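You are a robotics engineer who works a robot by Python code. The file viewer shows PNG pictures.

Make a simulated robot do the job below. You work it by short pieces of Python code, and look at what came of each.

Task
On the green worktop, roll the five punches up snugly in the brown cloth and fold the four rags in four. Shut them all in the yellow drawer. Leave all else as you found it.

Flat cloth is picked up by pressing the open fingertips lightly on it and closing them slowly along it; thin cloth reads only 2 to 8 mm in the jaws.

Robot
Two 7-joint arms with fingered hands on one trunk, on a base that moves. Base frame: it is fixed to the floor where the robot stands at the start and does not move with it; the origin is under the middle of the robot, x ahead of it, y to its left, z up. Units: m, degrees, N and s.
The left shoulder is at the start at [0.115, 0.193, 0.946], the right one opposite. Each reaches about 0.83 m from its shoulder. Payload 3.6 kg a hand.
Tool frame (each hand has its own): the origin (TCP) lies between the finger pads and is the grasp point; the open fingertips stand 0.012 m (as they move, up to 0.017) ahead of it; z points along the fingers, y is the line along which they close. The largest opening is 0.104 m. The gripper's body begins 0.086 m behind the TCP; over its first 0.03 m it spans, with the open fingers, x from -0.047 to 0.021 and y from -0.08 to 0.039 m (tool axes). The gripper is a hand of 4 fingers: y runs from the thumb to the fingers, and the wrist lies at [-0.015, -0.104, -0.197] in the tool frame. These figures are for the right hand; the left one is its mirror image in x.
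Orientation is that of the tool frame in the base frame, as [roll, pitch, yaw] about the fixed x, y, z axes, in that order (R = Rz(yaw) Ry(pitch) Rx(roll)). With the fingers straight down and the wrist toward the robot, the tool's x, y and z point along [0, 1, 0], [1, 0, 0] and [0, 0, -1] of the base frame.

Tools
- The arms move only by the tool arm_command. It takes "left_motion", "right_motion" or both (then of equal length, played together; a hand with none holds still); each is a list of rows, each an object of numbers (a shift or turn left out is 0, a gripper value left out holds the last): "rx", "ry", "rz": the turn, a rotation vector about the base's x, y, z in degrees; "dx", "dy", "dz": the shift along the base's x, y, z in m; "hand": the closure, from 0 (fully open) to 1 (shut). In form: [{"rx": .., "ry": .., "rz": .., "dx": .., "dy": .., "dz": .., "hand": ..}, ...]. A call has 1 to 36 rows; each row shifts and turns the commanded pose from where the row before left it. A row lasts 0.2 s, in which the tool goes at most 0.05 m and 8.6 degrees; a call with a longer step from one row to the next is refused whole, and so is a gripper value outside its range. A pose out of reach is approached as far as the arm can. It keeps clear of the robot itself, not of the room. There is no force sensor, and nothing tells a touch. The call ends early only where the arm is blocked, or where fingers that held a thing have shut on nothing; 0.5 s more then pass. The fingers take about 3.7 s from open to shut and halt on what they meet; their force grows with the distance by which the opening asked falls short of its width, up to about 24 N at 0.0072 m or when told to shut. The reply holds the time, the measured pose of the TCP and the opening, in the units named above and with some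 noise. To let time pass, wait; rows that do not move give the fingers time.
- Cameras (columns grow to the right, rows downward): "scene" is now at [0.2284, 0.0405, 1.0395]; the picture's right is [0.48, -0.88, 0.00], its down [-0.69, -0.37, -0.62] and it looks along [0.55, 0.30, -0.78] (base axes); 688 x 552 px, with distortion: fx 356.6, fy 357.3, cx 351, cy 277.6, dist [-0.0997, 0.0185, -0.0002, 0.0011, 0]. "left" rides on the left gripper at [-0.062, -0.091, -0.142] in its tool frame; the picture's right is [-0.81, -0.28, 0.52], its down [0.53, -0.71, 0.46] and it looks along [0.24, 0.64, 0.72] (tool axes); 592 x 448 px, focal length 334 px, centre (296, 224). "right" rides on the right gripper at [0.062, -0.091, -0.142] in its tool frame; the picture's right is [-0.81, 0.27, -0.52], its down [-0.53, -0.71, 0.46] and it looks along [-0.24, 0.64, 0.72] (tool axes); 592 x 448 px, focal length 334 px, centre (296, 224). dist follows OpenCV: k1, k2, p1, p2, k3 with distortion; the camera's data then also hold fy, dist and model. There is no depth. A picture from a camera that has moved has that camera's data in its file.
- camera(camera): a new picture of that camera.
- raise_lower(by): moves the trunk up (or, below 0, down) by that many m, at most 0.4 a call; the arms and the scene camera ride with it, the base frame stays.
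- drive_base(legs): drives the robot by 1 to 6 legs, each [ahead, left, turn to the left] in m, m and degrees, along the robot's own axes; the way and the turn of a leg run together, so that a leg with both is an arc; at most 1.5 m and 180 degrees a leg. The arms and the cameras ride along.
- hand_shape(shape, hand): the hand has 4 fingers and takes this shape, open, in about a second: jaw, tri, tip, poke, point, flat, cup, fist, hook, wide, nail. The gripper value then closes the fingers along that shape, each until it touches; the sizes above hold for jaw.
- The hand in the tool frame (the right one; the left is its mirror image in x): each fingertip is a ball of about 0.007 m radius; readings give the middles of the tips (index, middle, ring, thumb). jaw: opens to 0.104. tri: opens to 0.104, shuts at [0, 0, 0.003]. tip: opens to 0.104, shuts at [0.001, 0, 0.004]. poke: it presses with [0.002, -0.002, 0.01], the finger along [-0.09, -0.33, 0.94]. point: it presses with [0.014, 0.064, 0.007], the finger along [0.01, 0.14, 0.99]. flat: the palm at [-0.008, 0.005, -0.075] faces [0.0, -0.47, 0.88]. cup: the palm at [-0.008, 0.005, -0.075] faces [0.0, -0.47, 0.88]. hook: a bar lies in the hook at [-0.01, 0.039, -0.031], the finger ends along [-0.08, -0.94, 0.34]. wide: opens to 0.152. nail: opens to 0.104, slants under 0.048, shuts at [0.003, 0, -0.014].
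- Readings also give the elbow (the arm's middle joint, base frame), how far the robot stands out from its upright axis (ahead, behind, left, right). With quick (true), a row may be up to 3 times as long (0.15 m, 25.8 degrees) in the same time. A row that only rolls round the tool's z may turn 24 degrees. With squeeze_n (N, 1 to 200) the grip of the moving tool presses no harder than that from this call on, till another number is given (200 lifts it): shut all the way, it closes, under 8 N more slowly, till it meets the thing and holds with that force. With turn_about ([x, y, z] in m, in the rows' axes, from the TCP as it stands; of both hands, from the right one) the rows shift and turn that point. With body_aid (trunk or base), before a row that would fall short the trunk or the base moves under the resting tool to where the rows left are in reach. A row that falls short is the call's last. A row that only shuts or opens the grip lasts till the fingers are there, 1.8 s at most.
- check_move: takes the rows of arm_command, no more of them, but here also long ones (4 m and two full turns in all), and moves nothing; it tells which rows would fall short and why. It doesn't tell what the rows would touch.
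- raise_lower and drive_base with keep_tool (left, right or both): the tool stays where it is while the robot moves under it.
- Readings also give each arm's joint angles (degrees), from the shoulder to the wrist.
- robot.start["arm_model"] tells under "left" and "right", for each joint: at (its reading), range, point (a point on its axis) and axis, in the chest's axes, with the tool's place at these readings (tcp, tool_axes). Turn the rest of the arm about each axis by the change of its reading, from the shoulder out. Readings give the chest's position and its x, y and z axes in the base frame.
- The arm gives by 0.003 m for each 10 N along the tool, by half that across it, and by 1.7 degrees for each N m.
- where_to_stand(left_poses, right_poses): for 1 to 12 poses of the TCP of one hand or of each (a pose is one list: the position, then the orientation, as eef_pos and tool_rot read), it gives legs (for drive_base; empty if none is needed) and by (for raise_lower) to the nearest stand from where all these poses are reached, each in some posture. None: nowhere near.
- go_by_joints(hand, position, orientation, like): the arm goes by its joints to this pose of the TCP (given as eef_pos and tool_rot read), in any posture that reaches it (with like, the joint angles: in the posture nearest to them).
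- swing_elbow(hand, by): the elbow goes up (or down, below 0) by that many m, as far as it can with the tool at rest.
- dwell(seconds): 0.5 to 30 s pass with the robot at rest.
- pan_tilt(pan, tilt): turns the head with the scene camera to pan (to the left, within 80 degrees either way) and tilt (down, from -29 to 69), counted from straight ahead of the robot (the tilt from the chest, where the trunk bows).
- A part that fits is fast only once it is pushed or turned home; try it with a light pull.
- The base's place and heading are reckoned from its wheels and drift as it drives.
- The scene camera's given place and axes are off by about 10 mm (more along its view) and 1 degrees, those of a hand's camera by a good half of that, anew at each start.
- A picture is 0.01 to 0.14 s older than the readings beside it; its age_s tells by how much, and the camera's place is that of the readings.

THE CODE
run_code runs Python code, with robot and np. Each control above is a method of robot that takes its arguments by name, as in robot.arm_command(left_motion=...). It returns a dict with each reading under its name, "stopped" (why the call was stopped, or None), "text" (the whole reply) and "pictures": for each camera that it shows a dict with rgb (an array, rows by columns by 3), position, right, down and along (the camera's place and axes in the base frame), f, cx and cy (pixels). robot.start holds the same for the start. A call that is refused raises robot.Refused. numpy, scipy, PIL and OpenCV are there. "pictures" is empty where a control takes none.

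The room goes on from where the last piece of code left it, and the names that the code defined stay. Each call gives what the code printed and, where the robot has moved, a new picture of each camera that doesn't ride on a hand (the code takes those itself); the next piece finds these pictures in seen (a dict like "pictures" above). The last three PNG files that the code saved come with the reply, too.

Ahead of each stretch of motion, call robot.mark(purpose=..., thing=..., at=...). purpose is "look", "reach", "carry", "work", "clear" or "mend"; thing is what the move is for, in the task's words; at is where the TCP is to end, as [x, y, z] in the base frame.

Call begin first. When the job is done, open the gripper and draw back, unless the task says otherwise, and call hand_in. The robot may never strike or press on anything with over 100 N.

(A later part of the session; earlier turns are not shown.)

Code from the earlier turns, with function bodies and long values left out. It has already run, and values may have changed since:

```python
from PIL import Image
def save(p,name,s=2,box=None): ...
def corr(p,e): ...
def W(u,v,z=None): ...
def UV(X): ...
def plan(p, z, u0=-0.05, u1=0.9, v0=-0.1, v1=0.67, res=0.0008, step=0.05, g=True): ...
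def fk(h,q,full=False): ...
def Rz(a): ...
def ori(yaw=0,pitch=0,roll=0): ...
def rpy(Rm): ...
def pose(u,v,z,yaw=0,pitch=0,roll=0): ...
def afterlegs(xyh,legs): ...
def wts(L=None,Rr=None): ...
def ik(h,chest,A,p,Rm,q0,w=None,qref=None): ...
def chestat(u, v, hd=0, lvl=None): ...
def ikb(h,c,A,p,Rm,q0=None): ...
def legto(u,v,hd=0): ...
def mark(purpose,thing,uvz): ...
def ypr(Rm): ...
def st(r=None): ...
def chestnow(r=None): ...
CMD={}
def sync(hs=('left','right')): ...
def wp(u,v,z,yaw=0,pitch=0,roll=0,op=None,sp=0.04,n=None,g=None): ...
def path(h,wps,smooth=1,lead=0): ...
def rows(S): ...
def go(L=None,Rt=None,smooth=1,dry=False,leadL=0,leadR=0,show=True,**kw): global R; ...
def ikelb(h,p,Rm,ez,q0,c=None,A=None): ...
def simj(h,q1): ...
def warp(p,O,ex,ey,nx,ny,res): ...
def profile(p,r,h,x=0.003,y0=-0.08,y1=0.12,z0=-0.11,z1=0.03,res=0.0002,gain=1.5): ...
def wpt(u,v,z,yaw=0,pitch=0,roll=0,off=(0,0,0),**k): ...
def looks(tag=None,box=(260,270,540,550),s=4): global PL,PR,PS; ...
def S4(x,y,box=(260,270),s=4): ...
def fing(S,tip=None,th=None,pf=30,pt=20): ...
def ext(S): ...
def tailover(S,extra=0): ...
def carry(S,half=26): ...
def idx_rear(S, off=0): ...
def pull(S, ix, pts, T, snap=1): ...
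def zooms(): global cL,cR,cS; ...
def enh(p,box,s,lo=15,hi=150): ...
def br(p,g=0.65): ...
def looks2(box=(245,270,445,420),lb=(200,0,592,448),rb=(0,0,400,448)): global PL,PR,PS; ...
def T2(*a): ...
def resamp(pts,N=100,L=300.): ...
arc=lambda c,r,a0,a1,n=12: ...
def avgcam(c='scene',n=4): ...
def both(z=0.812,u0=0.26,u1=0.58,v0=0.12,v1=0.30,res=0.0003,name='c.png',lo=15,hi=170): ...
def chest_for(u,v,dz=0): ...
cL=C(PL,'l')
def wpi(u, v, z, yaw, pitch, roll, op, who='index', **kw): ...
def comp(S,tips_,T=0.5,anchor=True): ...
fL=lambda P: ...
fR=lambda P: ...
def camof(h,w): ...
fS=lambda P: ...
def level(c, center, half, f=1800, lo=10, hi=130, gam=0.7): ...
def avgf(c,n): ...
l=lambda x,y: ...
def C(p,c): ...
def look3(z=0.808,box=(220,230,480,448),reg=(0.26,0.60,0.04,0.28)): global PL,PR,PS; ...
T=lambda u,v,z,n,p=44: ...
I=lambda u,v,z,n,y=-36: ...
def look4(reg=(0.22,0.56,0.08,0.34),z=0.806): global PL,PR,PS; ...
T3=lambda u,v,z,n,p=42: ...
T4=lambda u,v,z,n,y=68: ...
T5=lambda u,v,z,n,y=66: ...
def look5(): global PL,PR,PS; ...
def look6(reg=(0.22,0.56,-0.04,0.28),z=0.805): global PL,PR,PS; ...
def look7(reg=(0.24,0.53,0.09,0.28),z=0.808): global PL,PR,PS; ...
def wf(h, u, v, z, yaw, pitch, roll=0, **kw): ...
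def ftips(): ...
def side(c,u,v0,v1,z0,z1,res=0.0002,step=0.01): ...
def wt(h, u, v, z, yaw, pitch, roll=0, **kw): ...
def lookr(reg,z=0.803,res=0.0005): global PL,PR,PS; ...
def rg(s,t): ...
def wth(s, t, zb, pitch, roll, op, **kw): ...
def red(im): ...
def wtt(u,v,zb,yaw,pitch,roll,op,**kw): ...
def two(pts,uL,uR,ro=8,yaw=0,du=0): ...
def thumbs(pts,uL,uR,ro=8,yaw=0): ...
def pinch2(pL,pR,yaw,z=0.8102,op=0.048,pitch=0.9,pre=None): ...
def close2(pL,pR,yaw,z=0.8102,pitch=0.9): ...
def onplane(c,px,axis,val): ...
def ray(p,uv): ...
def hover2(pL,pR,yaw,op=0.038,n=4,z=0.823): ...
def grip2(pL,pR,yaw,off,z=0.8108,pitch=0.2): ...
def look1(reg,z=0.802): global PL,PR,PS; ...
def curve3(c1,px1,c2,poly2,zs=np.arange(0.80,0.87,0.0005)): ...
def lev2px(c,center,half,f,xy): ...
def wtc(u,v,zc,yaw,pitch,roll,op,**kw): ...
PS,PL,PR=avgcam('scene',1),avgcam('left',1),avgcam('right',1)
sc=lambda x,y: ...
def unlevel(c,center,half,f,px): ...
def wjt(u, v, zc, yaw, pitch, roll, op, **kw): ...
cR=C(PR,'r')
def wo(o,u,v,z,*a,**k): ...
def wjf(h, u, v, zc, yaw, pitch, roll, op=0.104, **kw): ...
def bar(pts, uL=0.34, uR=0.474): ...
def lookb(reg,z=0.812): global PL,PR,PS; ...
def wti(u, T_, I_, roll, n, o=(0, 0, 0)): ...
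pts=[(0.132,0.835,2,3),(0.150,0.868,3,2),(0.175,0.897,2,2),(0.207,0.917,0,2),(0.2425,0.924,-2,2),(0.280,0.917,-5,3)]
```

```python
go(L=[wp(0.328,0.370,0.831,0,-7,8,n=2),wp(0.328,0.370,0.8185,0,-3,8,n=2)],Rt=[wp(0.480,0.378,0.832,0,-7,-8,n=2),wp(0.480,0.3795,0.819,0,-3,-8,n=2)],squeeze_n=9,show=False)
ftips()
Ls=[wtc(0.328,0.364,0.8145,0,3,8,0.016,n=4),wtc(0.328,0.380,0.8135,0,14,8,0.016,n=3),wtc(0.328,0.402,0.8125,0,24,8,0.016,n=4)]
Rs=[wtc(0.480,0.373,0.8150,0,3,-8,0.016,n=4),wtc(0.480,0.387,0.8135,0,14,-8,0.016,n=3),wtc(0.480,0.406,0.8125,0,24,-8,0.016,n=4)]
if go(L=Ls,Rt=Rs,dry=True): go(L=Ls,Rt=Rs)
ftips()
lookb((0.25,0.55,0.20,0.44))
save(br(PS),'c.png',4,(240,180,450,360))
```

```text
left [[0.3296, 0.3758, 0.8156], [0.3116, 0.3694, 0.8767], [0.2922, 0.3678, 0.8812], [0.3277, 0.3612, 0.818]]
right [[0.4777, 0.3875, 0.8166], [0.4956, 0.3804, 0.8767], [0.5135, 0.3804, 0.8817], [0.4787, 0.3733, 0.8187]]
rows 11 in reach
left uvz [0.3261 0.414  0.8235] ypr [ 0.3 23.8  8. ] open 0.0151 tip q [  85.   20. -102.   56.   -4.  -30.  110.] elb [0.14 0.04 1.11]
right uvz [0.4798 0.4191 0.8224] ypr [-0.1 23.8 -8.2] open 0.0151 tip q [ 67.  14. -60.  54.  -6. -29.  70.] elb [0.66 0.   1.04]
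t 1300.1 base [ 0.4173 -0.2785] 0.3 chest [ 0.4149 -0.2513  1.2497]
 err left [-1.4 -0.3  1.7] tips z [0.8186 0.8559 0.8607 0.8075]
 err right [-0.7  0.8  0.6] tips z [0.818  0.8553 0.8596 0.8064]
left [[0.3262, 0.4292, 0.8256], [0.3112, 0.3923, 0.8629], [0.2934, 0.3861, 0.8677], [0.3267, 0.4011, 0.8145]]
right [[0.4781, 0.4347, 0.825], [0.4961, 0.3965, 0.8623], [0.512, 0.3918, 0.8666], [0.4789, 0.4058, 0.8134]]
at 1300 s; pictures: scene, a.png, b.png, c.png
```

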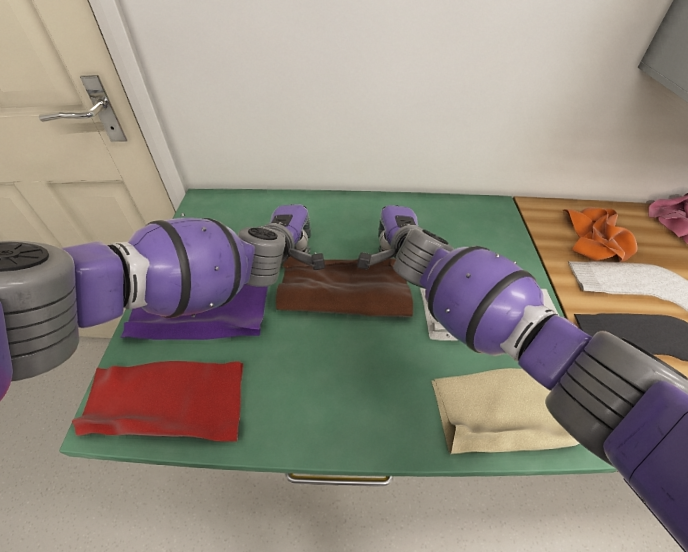

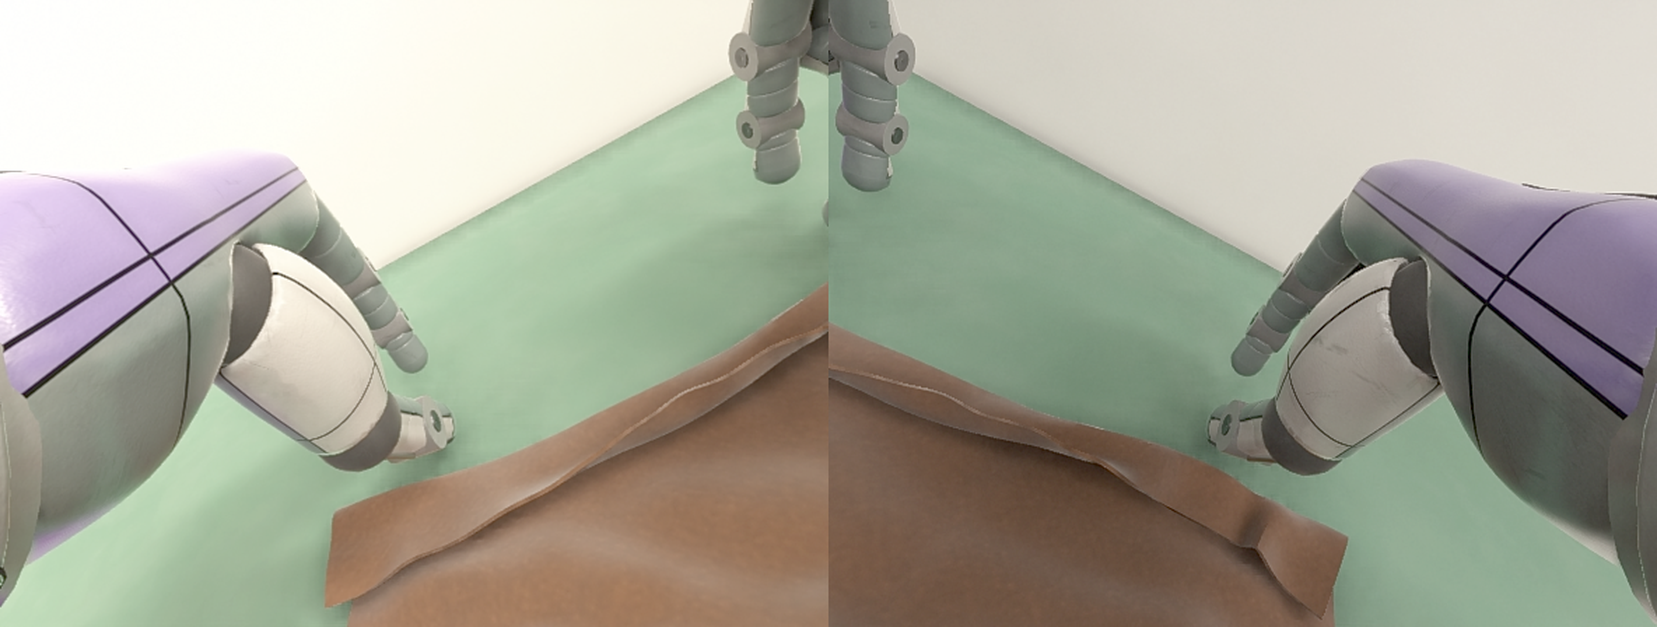

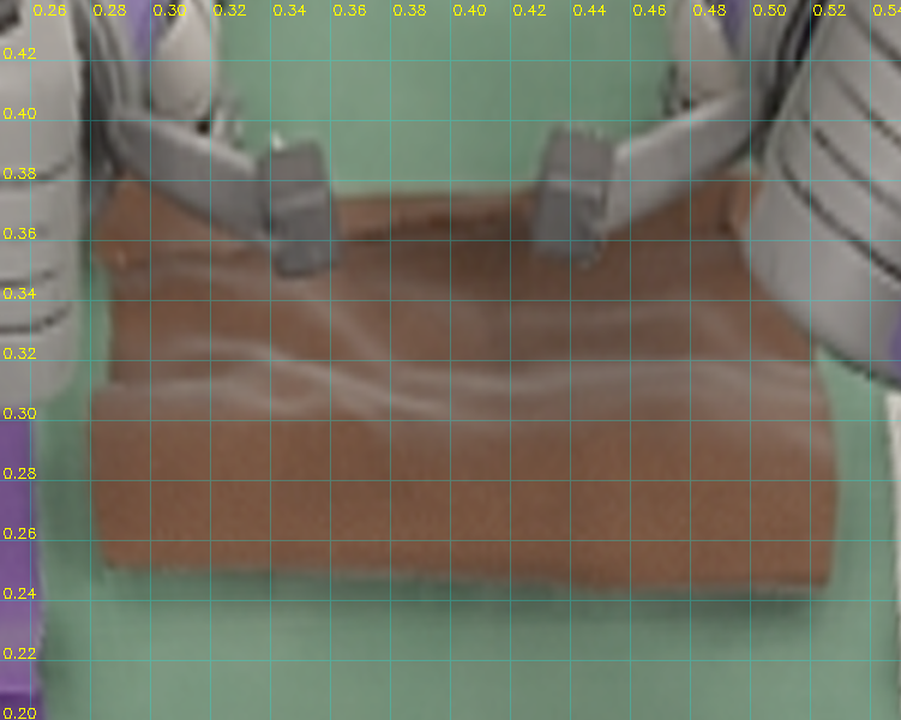

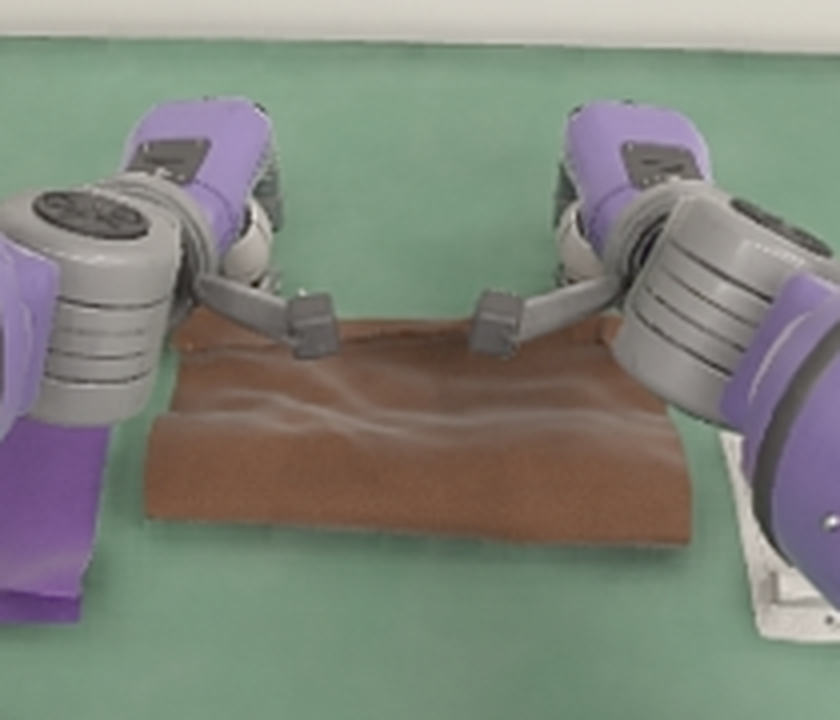

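```python
mark('work','brown cloth: smooth the outer hem flat',(0.50,0.402,0.8158))
oL=(-0.001,-0.0005,0.0016);oR=(-0.0003,0.0008,0.0006)
go(L=[wp(0.330,0.405,0.843,0,18,9,op=0.003,n=2),wp(0.348,0.350,0.845,0,6,11,n=3),wp(0.352,0.339,0.828,0,1,11,n=2),wo(oL,0.352,0.339,0.8162,0,0,11,n=2)],
   Rt=[wp(0.476,0.410,0.843,0,18,-9,op=0.003,n=2),wp(0.462,0.352,0.845,0,6,-11,n=3),wp(0.460,0.342,0.828,0,1,-11,n=2),wo(oR,0.460,0.342,0.8162,0,0,-11,n=2)],show=False)
ftips()
Ls=[wo(oL,0.340,0.358,0.8155,0,2,10,n=3),wo(oL,0.322,0.385,0.8152,0,6,9,n=3),wo(oL,0.312,0.408,0.8156,0,10,8,n=3)]
Rs=[wo(oR,0.470,0.362,0.8155,0,2,-10,n=3),wo(oR,0.486,0.388,0.8152,0,6,-9,n=3),wo(oR,0.494,0.408,0.8156,0,10,-8,n=3)]
if go(L=Ls,Rt=Rs,dry=True): go(L=Ls,Rt=Rs)
ftips()
lookb((0.25,0.55,0.20,0.44))
save(br(PS),'c.png',4,(240,180,450,360))
```

```text
left [[0.3541, 0.3473, 0.813], [0.3343, 0.3354, 0.8608], [0.3168, 0.3321, 0.866], [0.3524, 0.331, 0.814]]
right [[0.4587, 0.3507, 0.813], [0.4786, 0.3375, 0.861], [0.4948, 0.3349, 0.866], [0.4599, 0.3317, 0.8126]]
rows 9 in reach
left uvz [0.3115 0.4079 0.8161] ypr [-0.   9.8  7.9] open 0.0029 tip q [  94.   16. -116.   50.   40.  -22.   85.] elb [0.16 0.06 1.14]
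right uvz [0.494  0.4078 0.8156] ypr [ 0.   9.8 -8. ] open 0.0041 tip q [ 74.  15. -65.  50.  25. -36.  51.] elb [0.66 0.02 1.07]
t 1304.7 base [ 0.4173 -0.2785] 0.3 chest [ 0.4147 -0.2513  1.2495]
 err left [-1.5 -0.6  2.1] tips z [0.8065 0.8525 0.8581 0.8048]
 err right [-0.3  0.6  0.6] tips z [0.8068 0.8528 0.8582 0.8033]
left [[0.3135, 0.4165, 0.8135], [0.2964, 0.3964, 0.8595], [0.2793, 0.3921, 0.8651], [0.312, 0.4002, 0.8118]]
right [[0.4929, 0.4168, 0.8138], [0.5103, 0.3955, 0.8598], [0.5261, 0.3921, 0.8652], [0.4941, 0.3981, 0.8103]]
at 1305 s; pictures: scene, a.png, b.png, c.png
```

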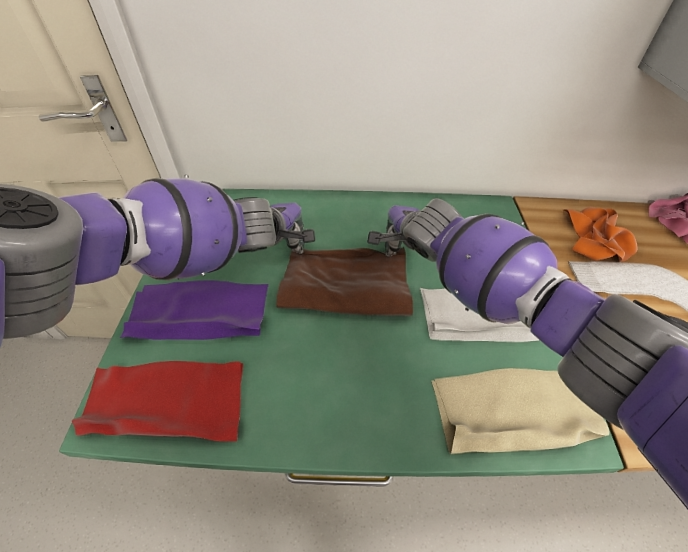

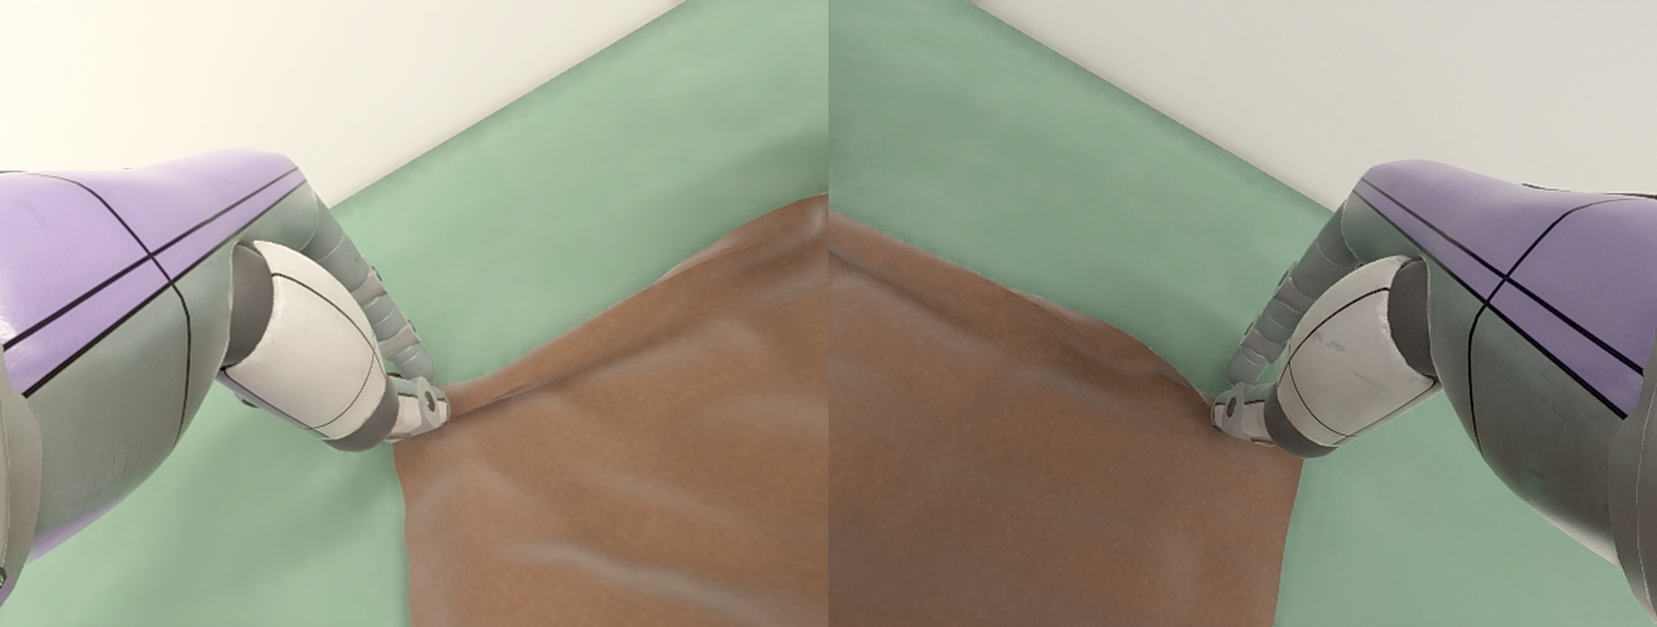

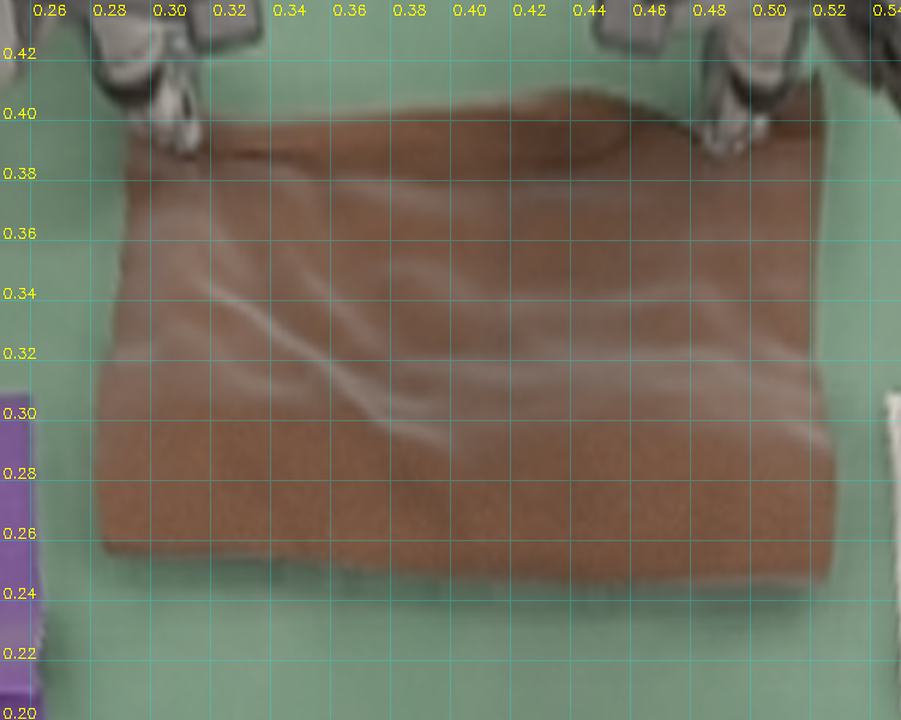

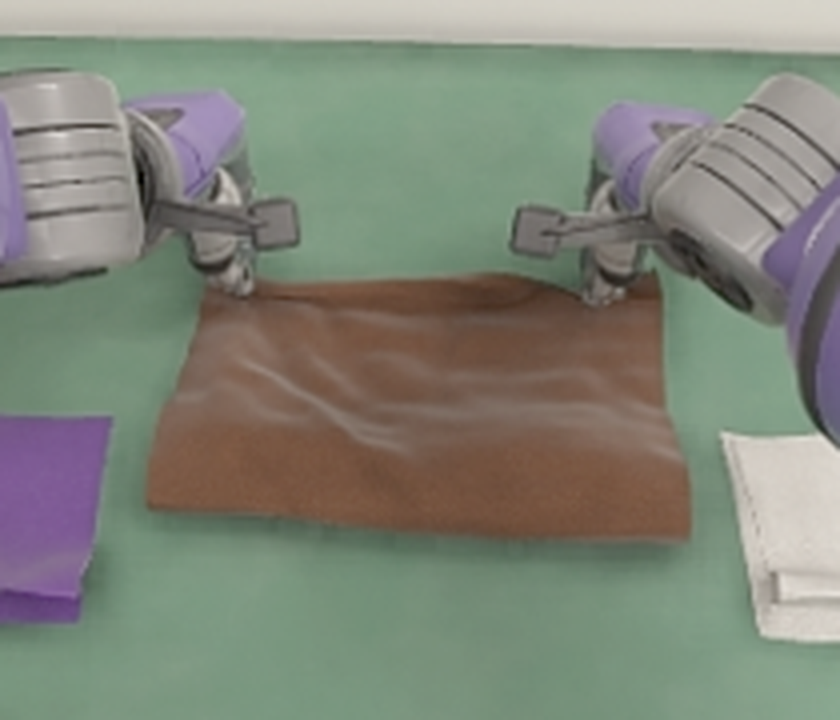

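```python
mark('reach','punches in the brown cloth',UV(wt('right',0.474,0.366,0.82,0,26,11)['p']))
go(L=[wp(0.310,0.408,0.832,0,12,6,n=2),wp(0.302,0.385,0.845,0,18,0,n=2)],Rt=[wp(0.496,0.408,0.832,0,12,-6,n=2),wp(0.508,0.385,0.845,0,18,0,n=2)],show=False)
R=robot.hand_shape(shape='flat',hand='right');sync(['right']);CMD['right'][2]=0
R=robot.hand_shape(shape='flat',hand='left');sync(['left']);CMD['left'][2]=0
go(**bar([(0.368,0.845,0.366,0.845,5),(0.368,0.830,0.366,0.830,2)]),squeeze_n=200)
ftips()
lookb((0.25,0.55,0.20,0.44))
save(br(PS),'c.png',4,(240,180,450,360))
```

```text
left uvz [0.2925 0.3335 0.7705] ypr [ 0.2 25.9 -9.8] open 0.096 flat q [  82.   21. -113.   71.   -8.  -59.  111.] elb [0.13 0.02 1.09]
right uvz [0.523  0.3317 0.7706] ypr [ 0.1 26.2 11. ] open 0.096 flat q [ 57.  20. -68.  71. -27. -54.  82.] elb [ 0.69 -0.04  1.  ]
t 1310.3 base [ 0.4173 -0.2785] 0.3 chest [ 0.4148 -0.2511  1.2492]
 err left [ 0.7 -0.5  0.6] tips z [0.8259 0.8284 0.8321 0.8245]
 err right [ 0.1  0.1 -0.1] tips z [0.8263 0.8293 0.8332 0.8233]
left [[0.3082, 0.4102, 0.8329], [0.2852, 0.4204, 0.8354], [0.2633, 0.4082, 0.8391], [0.3406, 0.3676, 0.8315]]
right [[0.5064, 0.4074, 0.8333], [0.5288, 0.418, 0.8363], [0.5511, 0.4064, 0.8402], [0.4751, 0.3662, 0.8303]]
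at 1310 s; pictures: scene, a.png, b.png, c.png
```

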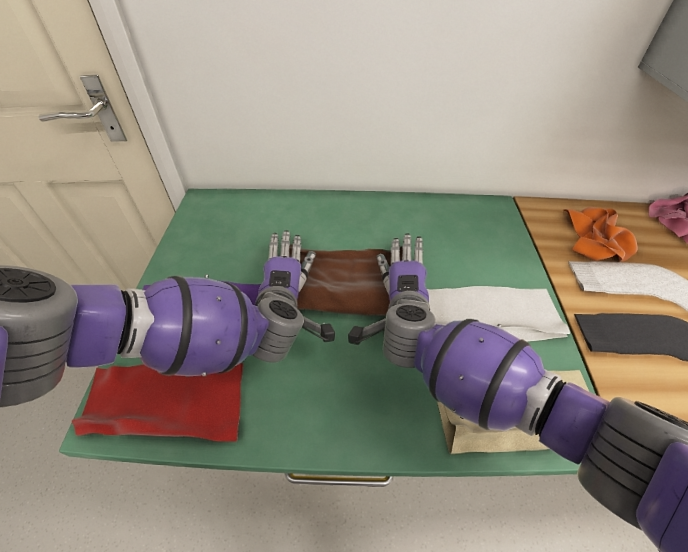

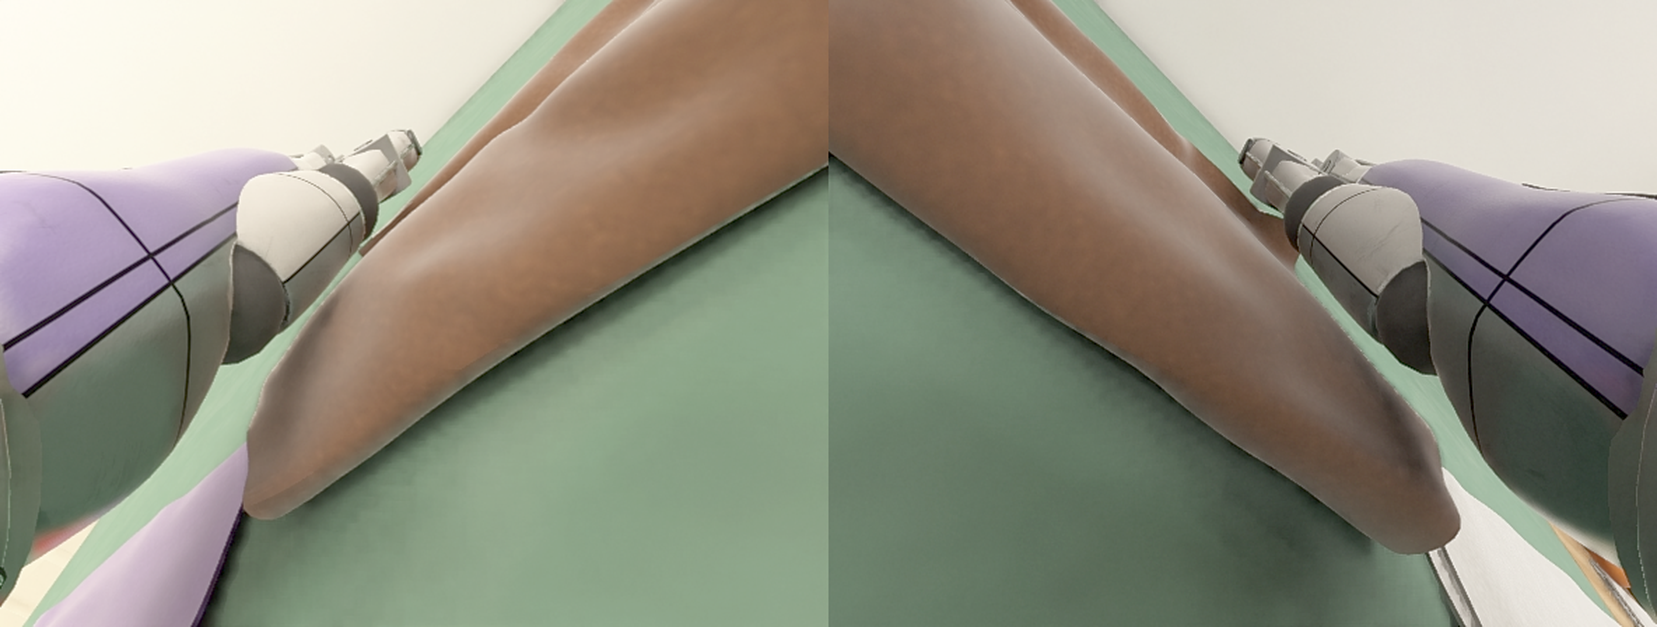

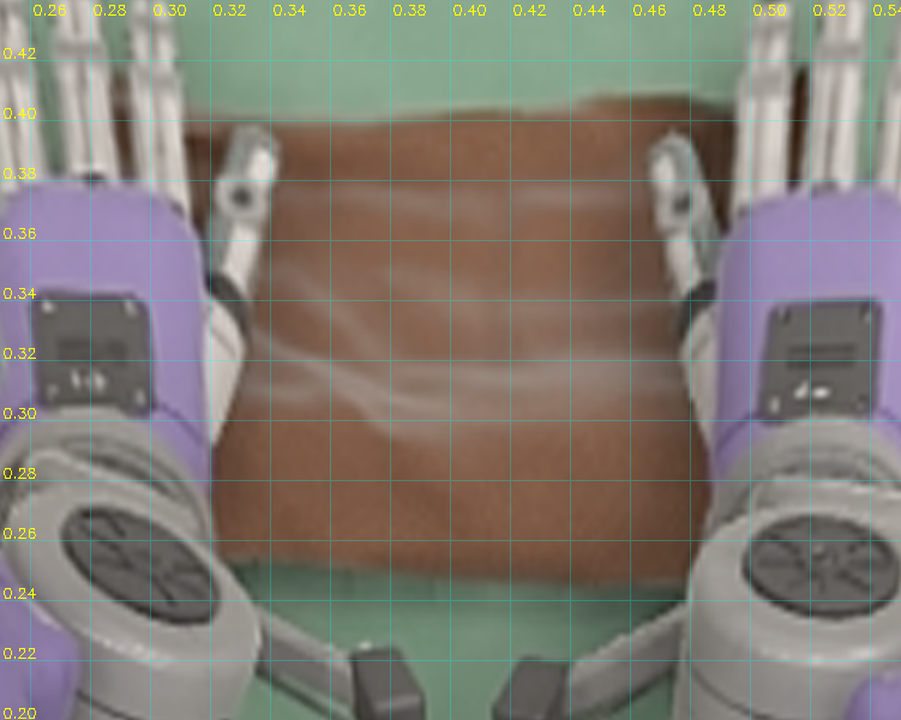

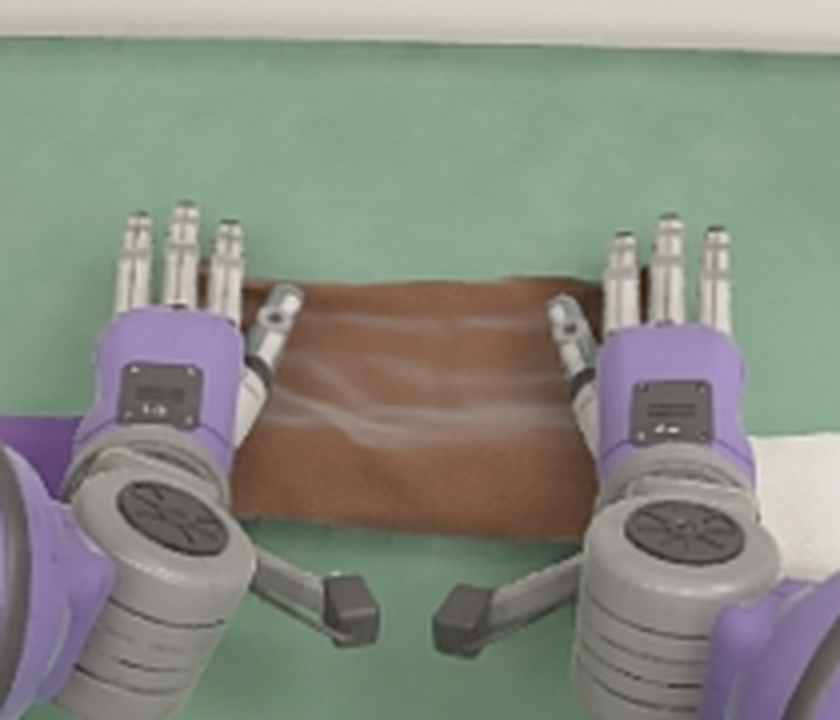

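```python
go(**bar([(0.370,0.8180,0.366,0.8183,3),(0.370,0.8180,0.366,0.8183,1)]))
ftips()
mark('work','punches in the brown cloth: roll',UV(wt('right',0.474,0.15,0.8235,0,26,11)['p']))
go(**bar([(0.323,0.8197,0.322,0.8200,5),(0.277,0.8218,0.278,0.8221,5)]))
ftips()
lookb((0.25,0.55,0.14,0.40))
save(br(PS),'c.png',4,(240,200,450,380))
```

```text
left uvz [0.292  0.3354 0.7583] ypr [ 0.3 25.9 -9.7] open 0.096 flat q [  81.   19. -115.   67.   -9.  -57.  113.] elb [0.14 0.02 1.08]
right uvz [0.5223 0.3315 0.7595] ypr [ 0.1 26.1 10.9] open 0.096 flat q [ 57.  19. -70.  68. -28. -53.  84.] elb [ 0.68 -0.04  1.  ]
t 1311.5 base [ 0.4173 -0.2785] 0.3 chest [ 0.4149 -0.2516  1.2497]
 err left [ 0.2 -0.6  0.4] tips z [0.8137 0.8162 0.8199 0.8124]
 err right [-0.6 -0.2  0.5] tips z [0.8151 0.8181 0.822  0.8123]
left [[0.3075, 0.4122, 0.8207], [0.2844, 0.4223, 0.8232], [0.2625, 0.41, 0.8269], [0.34, 0.3696, 0.8194]]
right [[0.5058, 0.4072, 0.8221], [0.5281, 0.4179, 0.8251], [0.5504, 0.4063, 0.829], [0.4745, 0.366, 0.8193]]
left uvz [0.2918 0.2427 0.762 ] ypr [  0.1  25.9 -10. ] open 0.096 flat q [  80.   27. -117.   90.  -14.  -74.  114.] elb [0.1  0.   1.08]
right uvz [0.5227 0.2438 0.7631] ypr [-0.  26.2 10.9] open 0.096 flat q [ 48.  28. -71.  89. -32. -65.  84.] elb [ 0.73 -0.09  0.99]
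t 1314.1 base [ 0.4173 -0.2785] 0.3 chest [ 0.4149 -0.2512  1.2493]
 err left [-0.  -0.3  0.3] tips z [0.8173 0.8199 0.8237 0.8158]
 err right [-0.2  0.1  0.3] tips z [0.8188 0.8218 0.8257 0.8159]
left [[0.3077, 0.3194, 0.8243], [0.2847, 0.3296, 0.8269], [0.2628, 0.3174, 0.8307], [0.3399, 0.2763, 0.8228]]
right [[0.5064, 0.3195, 0.8258], [0.5288, 0.33, 0.8288], [0.5511, 0.3184, 0.8327], [0.475, 0.2783, 0.8229]]
at 1317 s; pictures: scene, a.png, b.png, c.png
```

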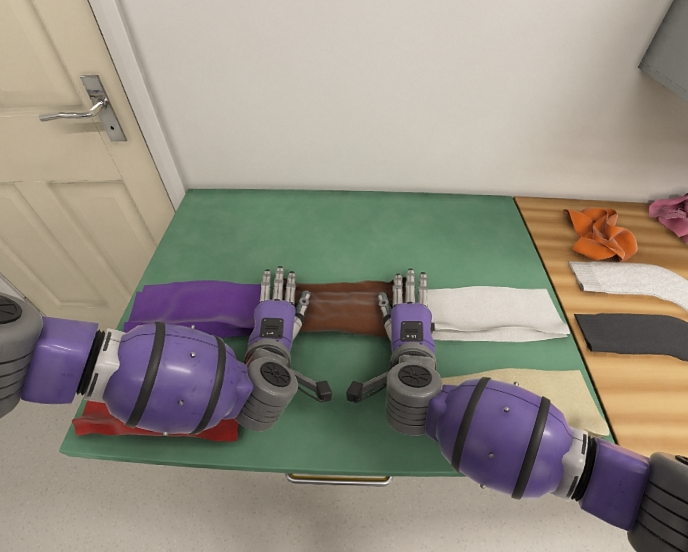

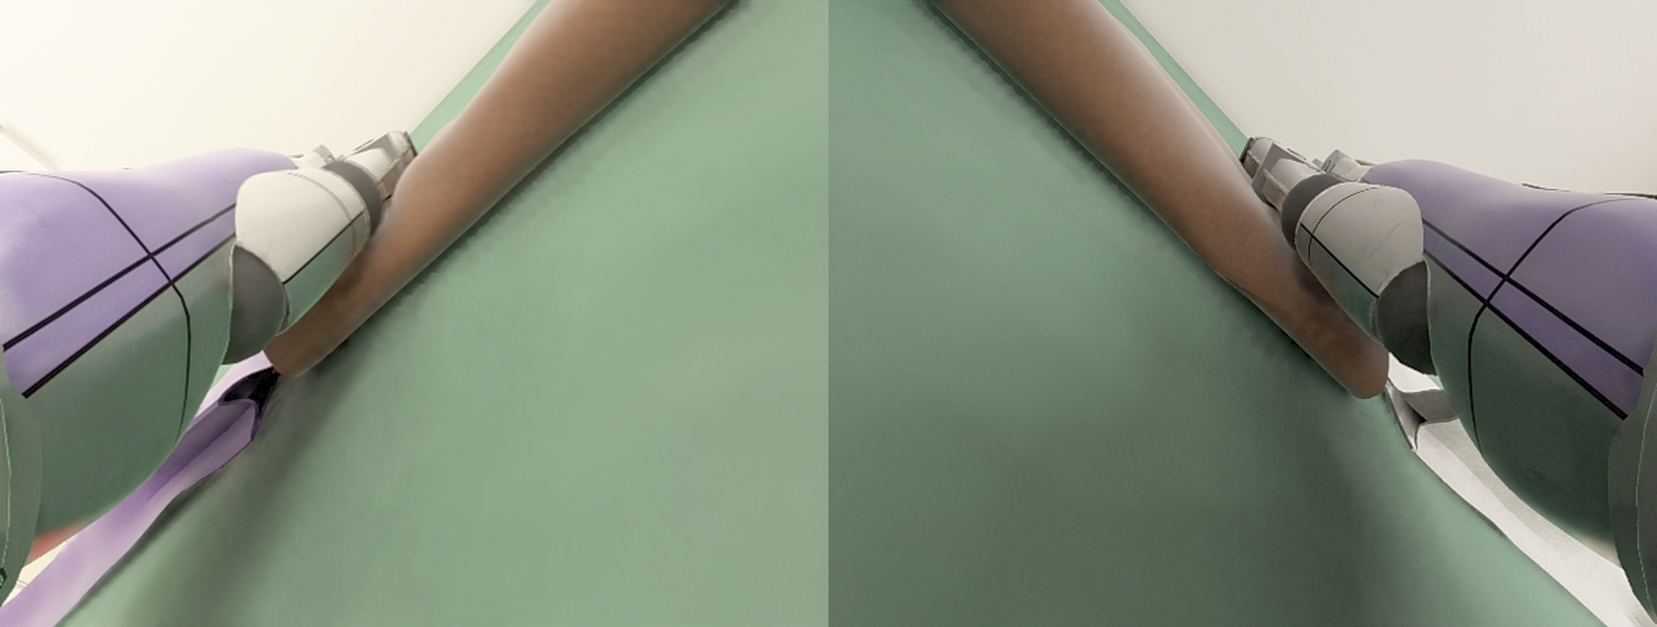

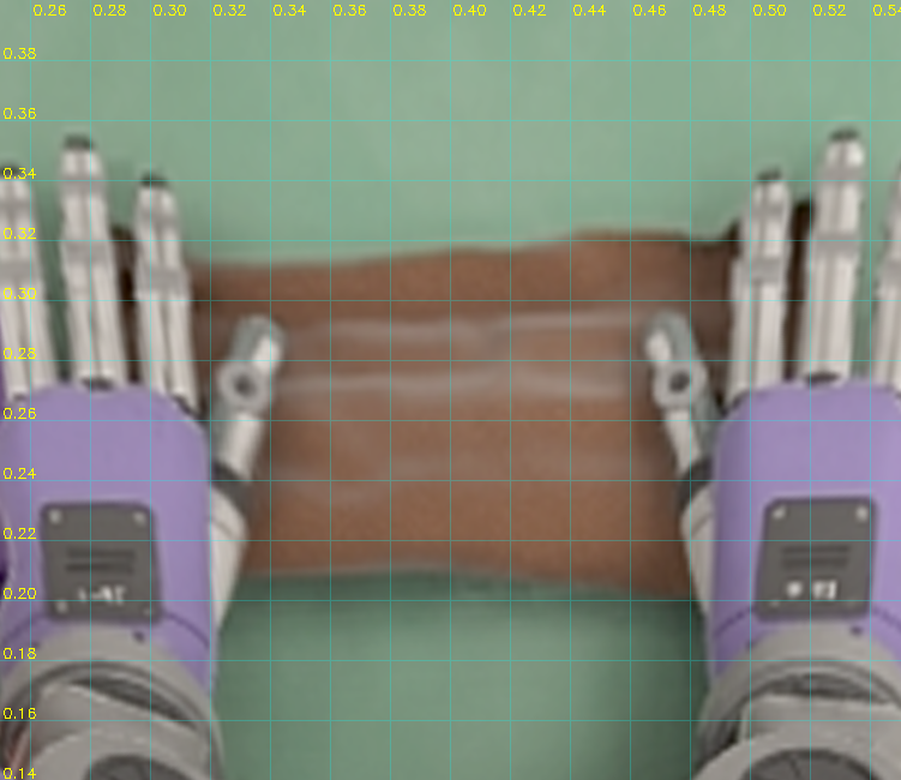

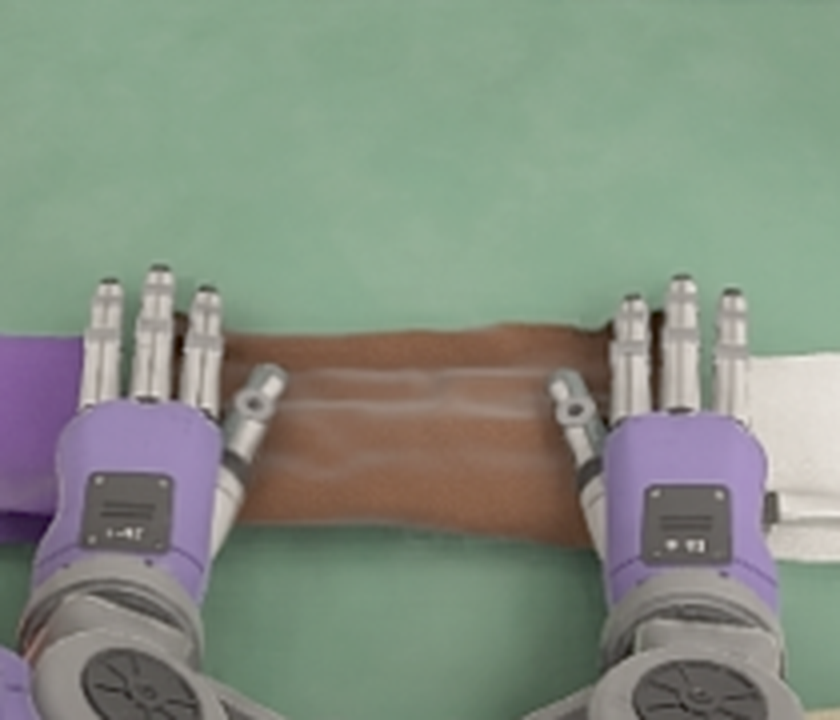

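```python
go(**bar([(0.234,0.8230,0.236,0.8234,5),(0.170,0.8234,0.174,0.8238,7)]))
ftips()
lookb((0.25,0.55,0.08,0.34))
save(br(PS),'c.png',4,(240,240,450,420))
```

```text
left uvz [0.2921 0.1355 0.7631] ypr [ -0.1  25.9 -10.1] open 0.096 flat q [  74.   32. -121.  107.  -21.  -91.  115.] elb [ 0.08 -0.02  1.06]
right uvz [0.5224 0.1395 0.7646] ypr [ 0.1 26.2 10.9] open 0.096 flat q [ 38.  34. -75. 106. -40. -77.  86.] elb [ 0.76 -0.14  0.98]
t 1319.5 base [ 0.4173 -0.2785] 0.3 chest [ 0.4148 -0.2512  1.249 ]
 err left [ 0.3 -0.5 -0.2] tips z [0.8181 0.8212 0.825  0.8151]
 err right [-0.5 -0.1  0.1] tips z [0.8203 0.8233 0.8272 0.8171]
left [[0.3073, 0.212, 0.8251], [0.2853, 0.2223, 0.8282], [0.2634, 0.2101, 0.832], [0.3406, 0.1686, 0.8221]]
right [[0.506, 0.2152, 0.8273], [0.5284, 0.2258, 0.8303], [0.5507, 0.2142, 0.8342], [0.4739, 0.1741, 0.8241]]
at 1319 s; pictures: scene, a.png, b.png, c.png
```

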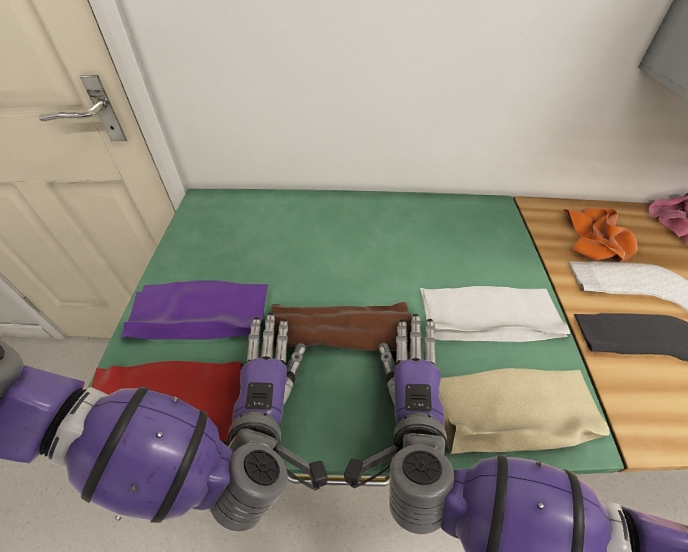

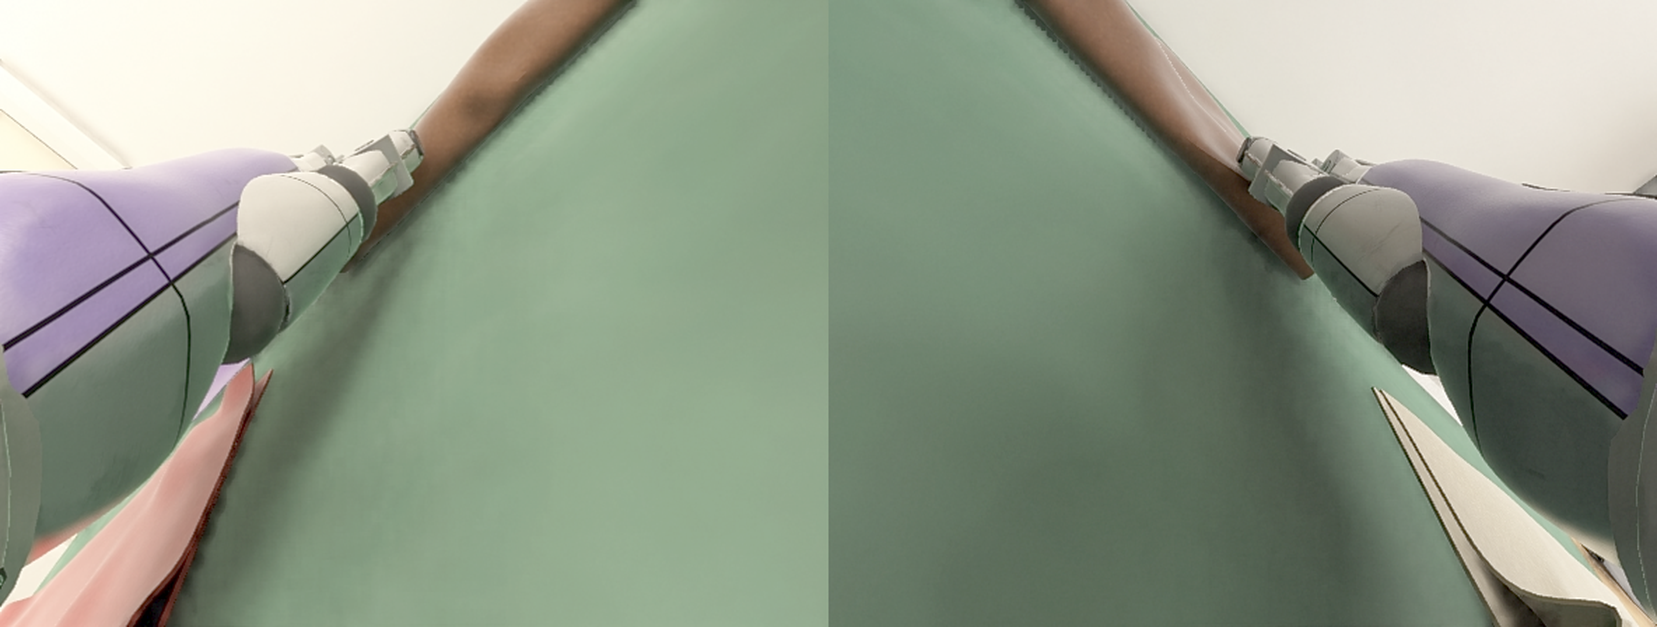

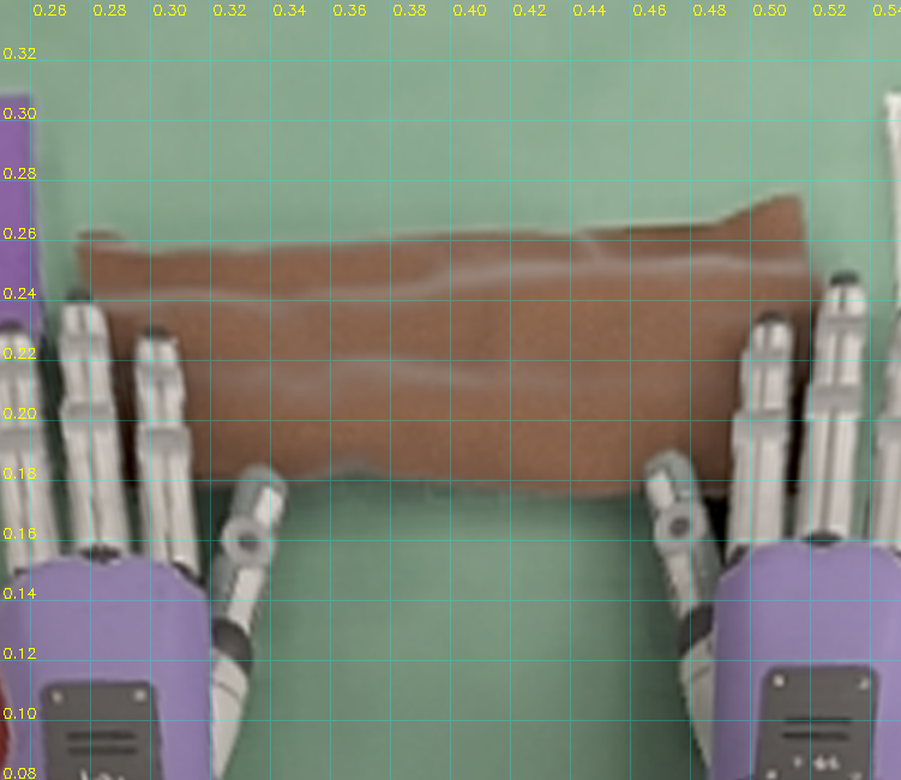

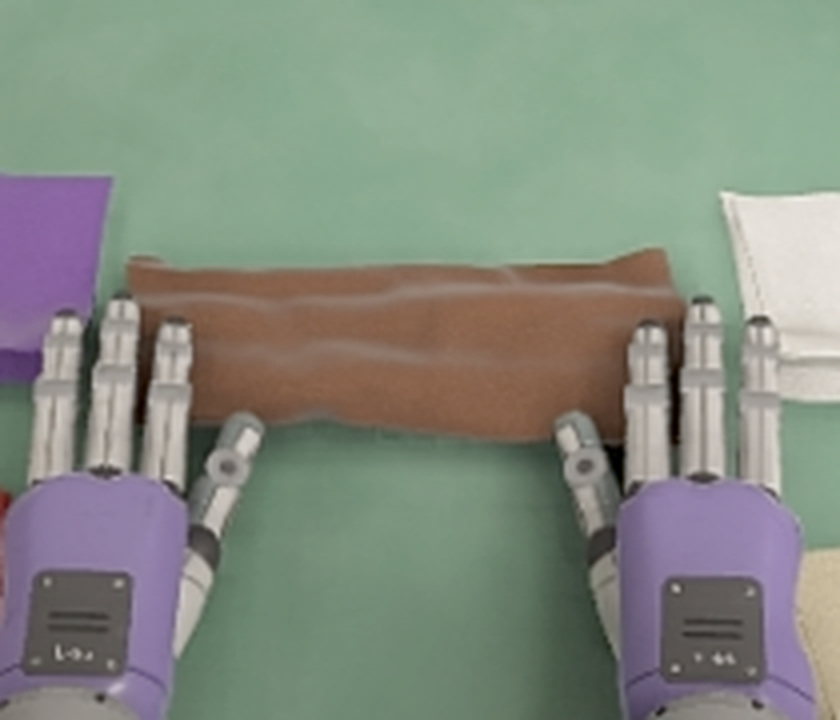

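```python
print(robot.start['arm_model']['left'] if 0 else [ (j['range']) for j in robot.start['arm_model']['left']['joints']] if 'joints' in robot.start['arm_model']['left'] else robot.start['arm_model']['left'].keys())
for v in (0.14,0.11,0.08,0.06):
    print(v,go(**bar([(v,0.822,v,0.822,6)]),dry=True))
Image.fromarray(level(cL,W(0.39,0.19,0.81),(700,200),f=1100,lo=0,hi=170,gam=0.55)).save('a.png')
Image.fromarray(level(cR,W(0.42,0.19,0.81),(700,200),f=1100,lo=0,hi=170,gam=0.55)).save('b.png')
print(UV(cL['position']),UV(cR['position']))
```

```text
dict_keys(['at', 'range', 'point', 'axis', 'slides', 'tcp', 'tool_axes'])
rows 6 in reach
0.14 True
rows 6 in reach
0.11 True
rows 6 in reach
0.08 True
rows 6 in reach
0.06 True
[ 0.3713 -0.0051  0.8372] [ 0.4359 -0.0022  0.8382]
at 1319 s; pictures: scene, a.png, b.png
```

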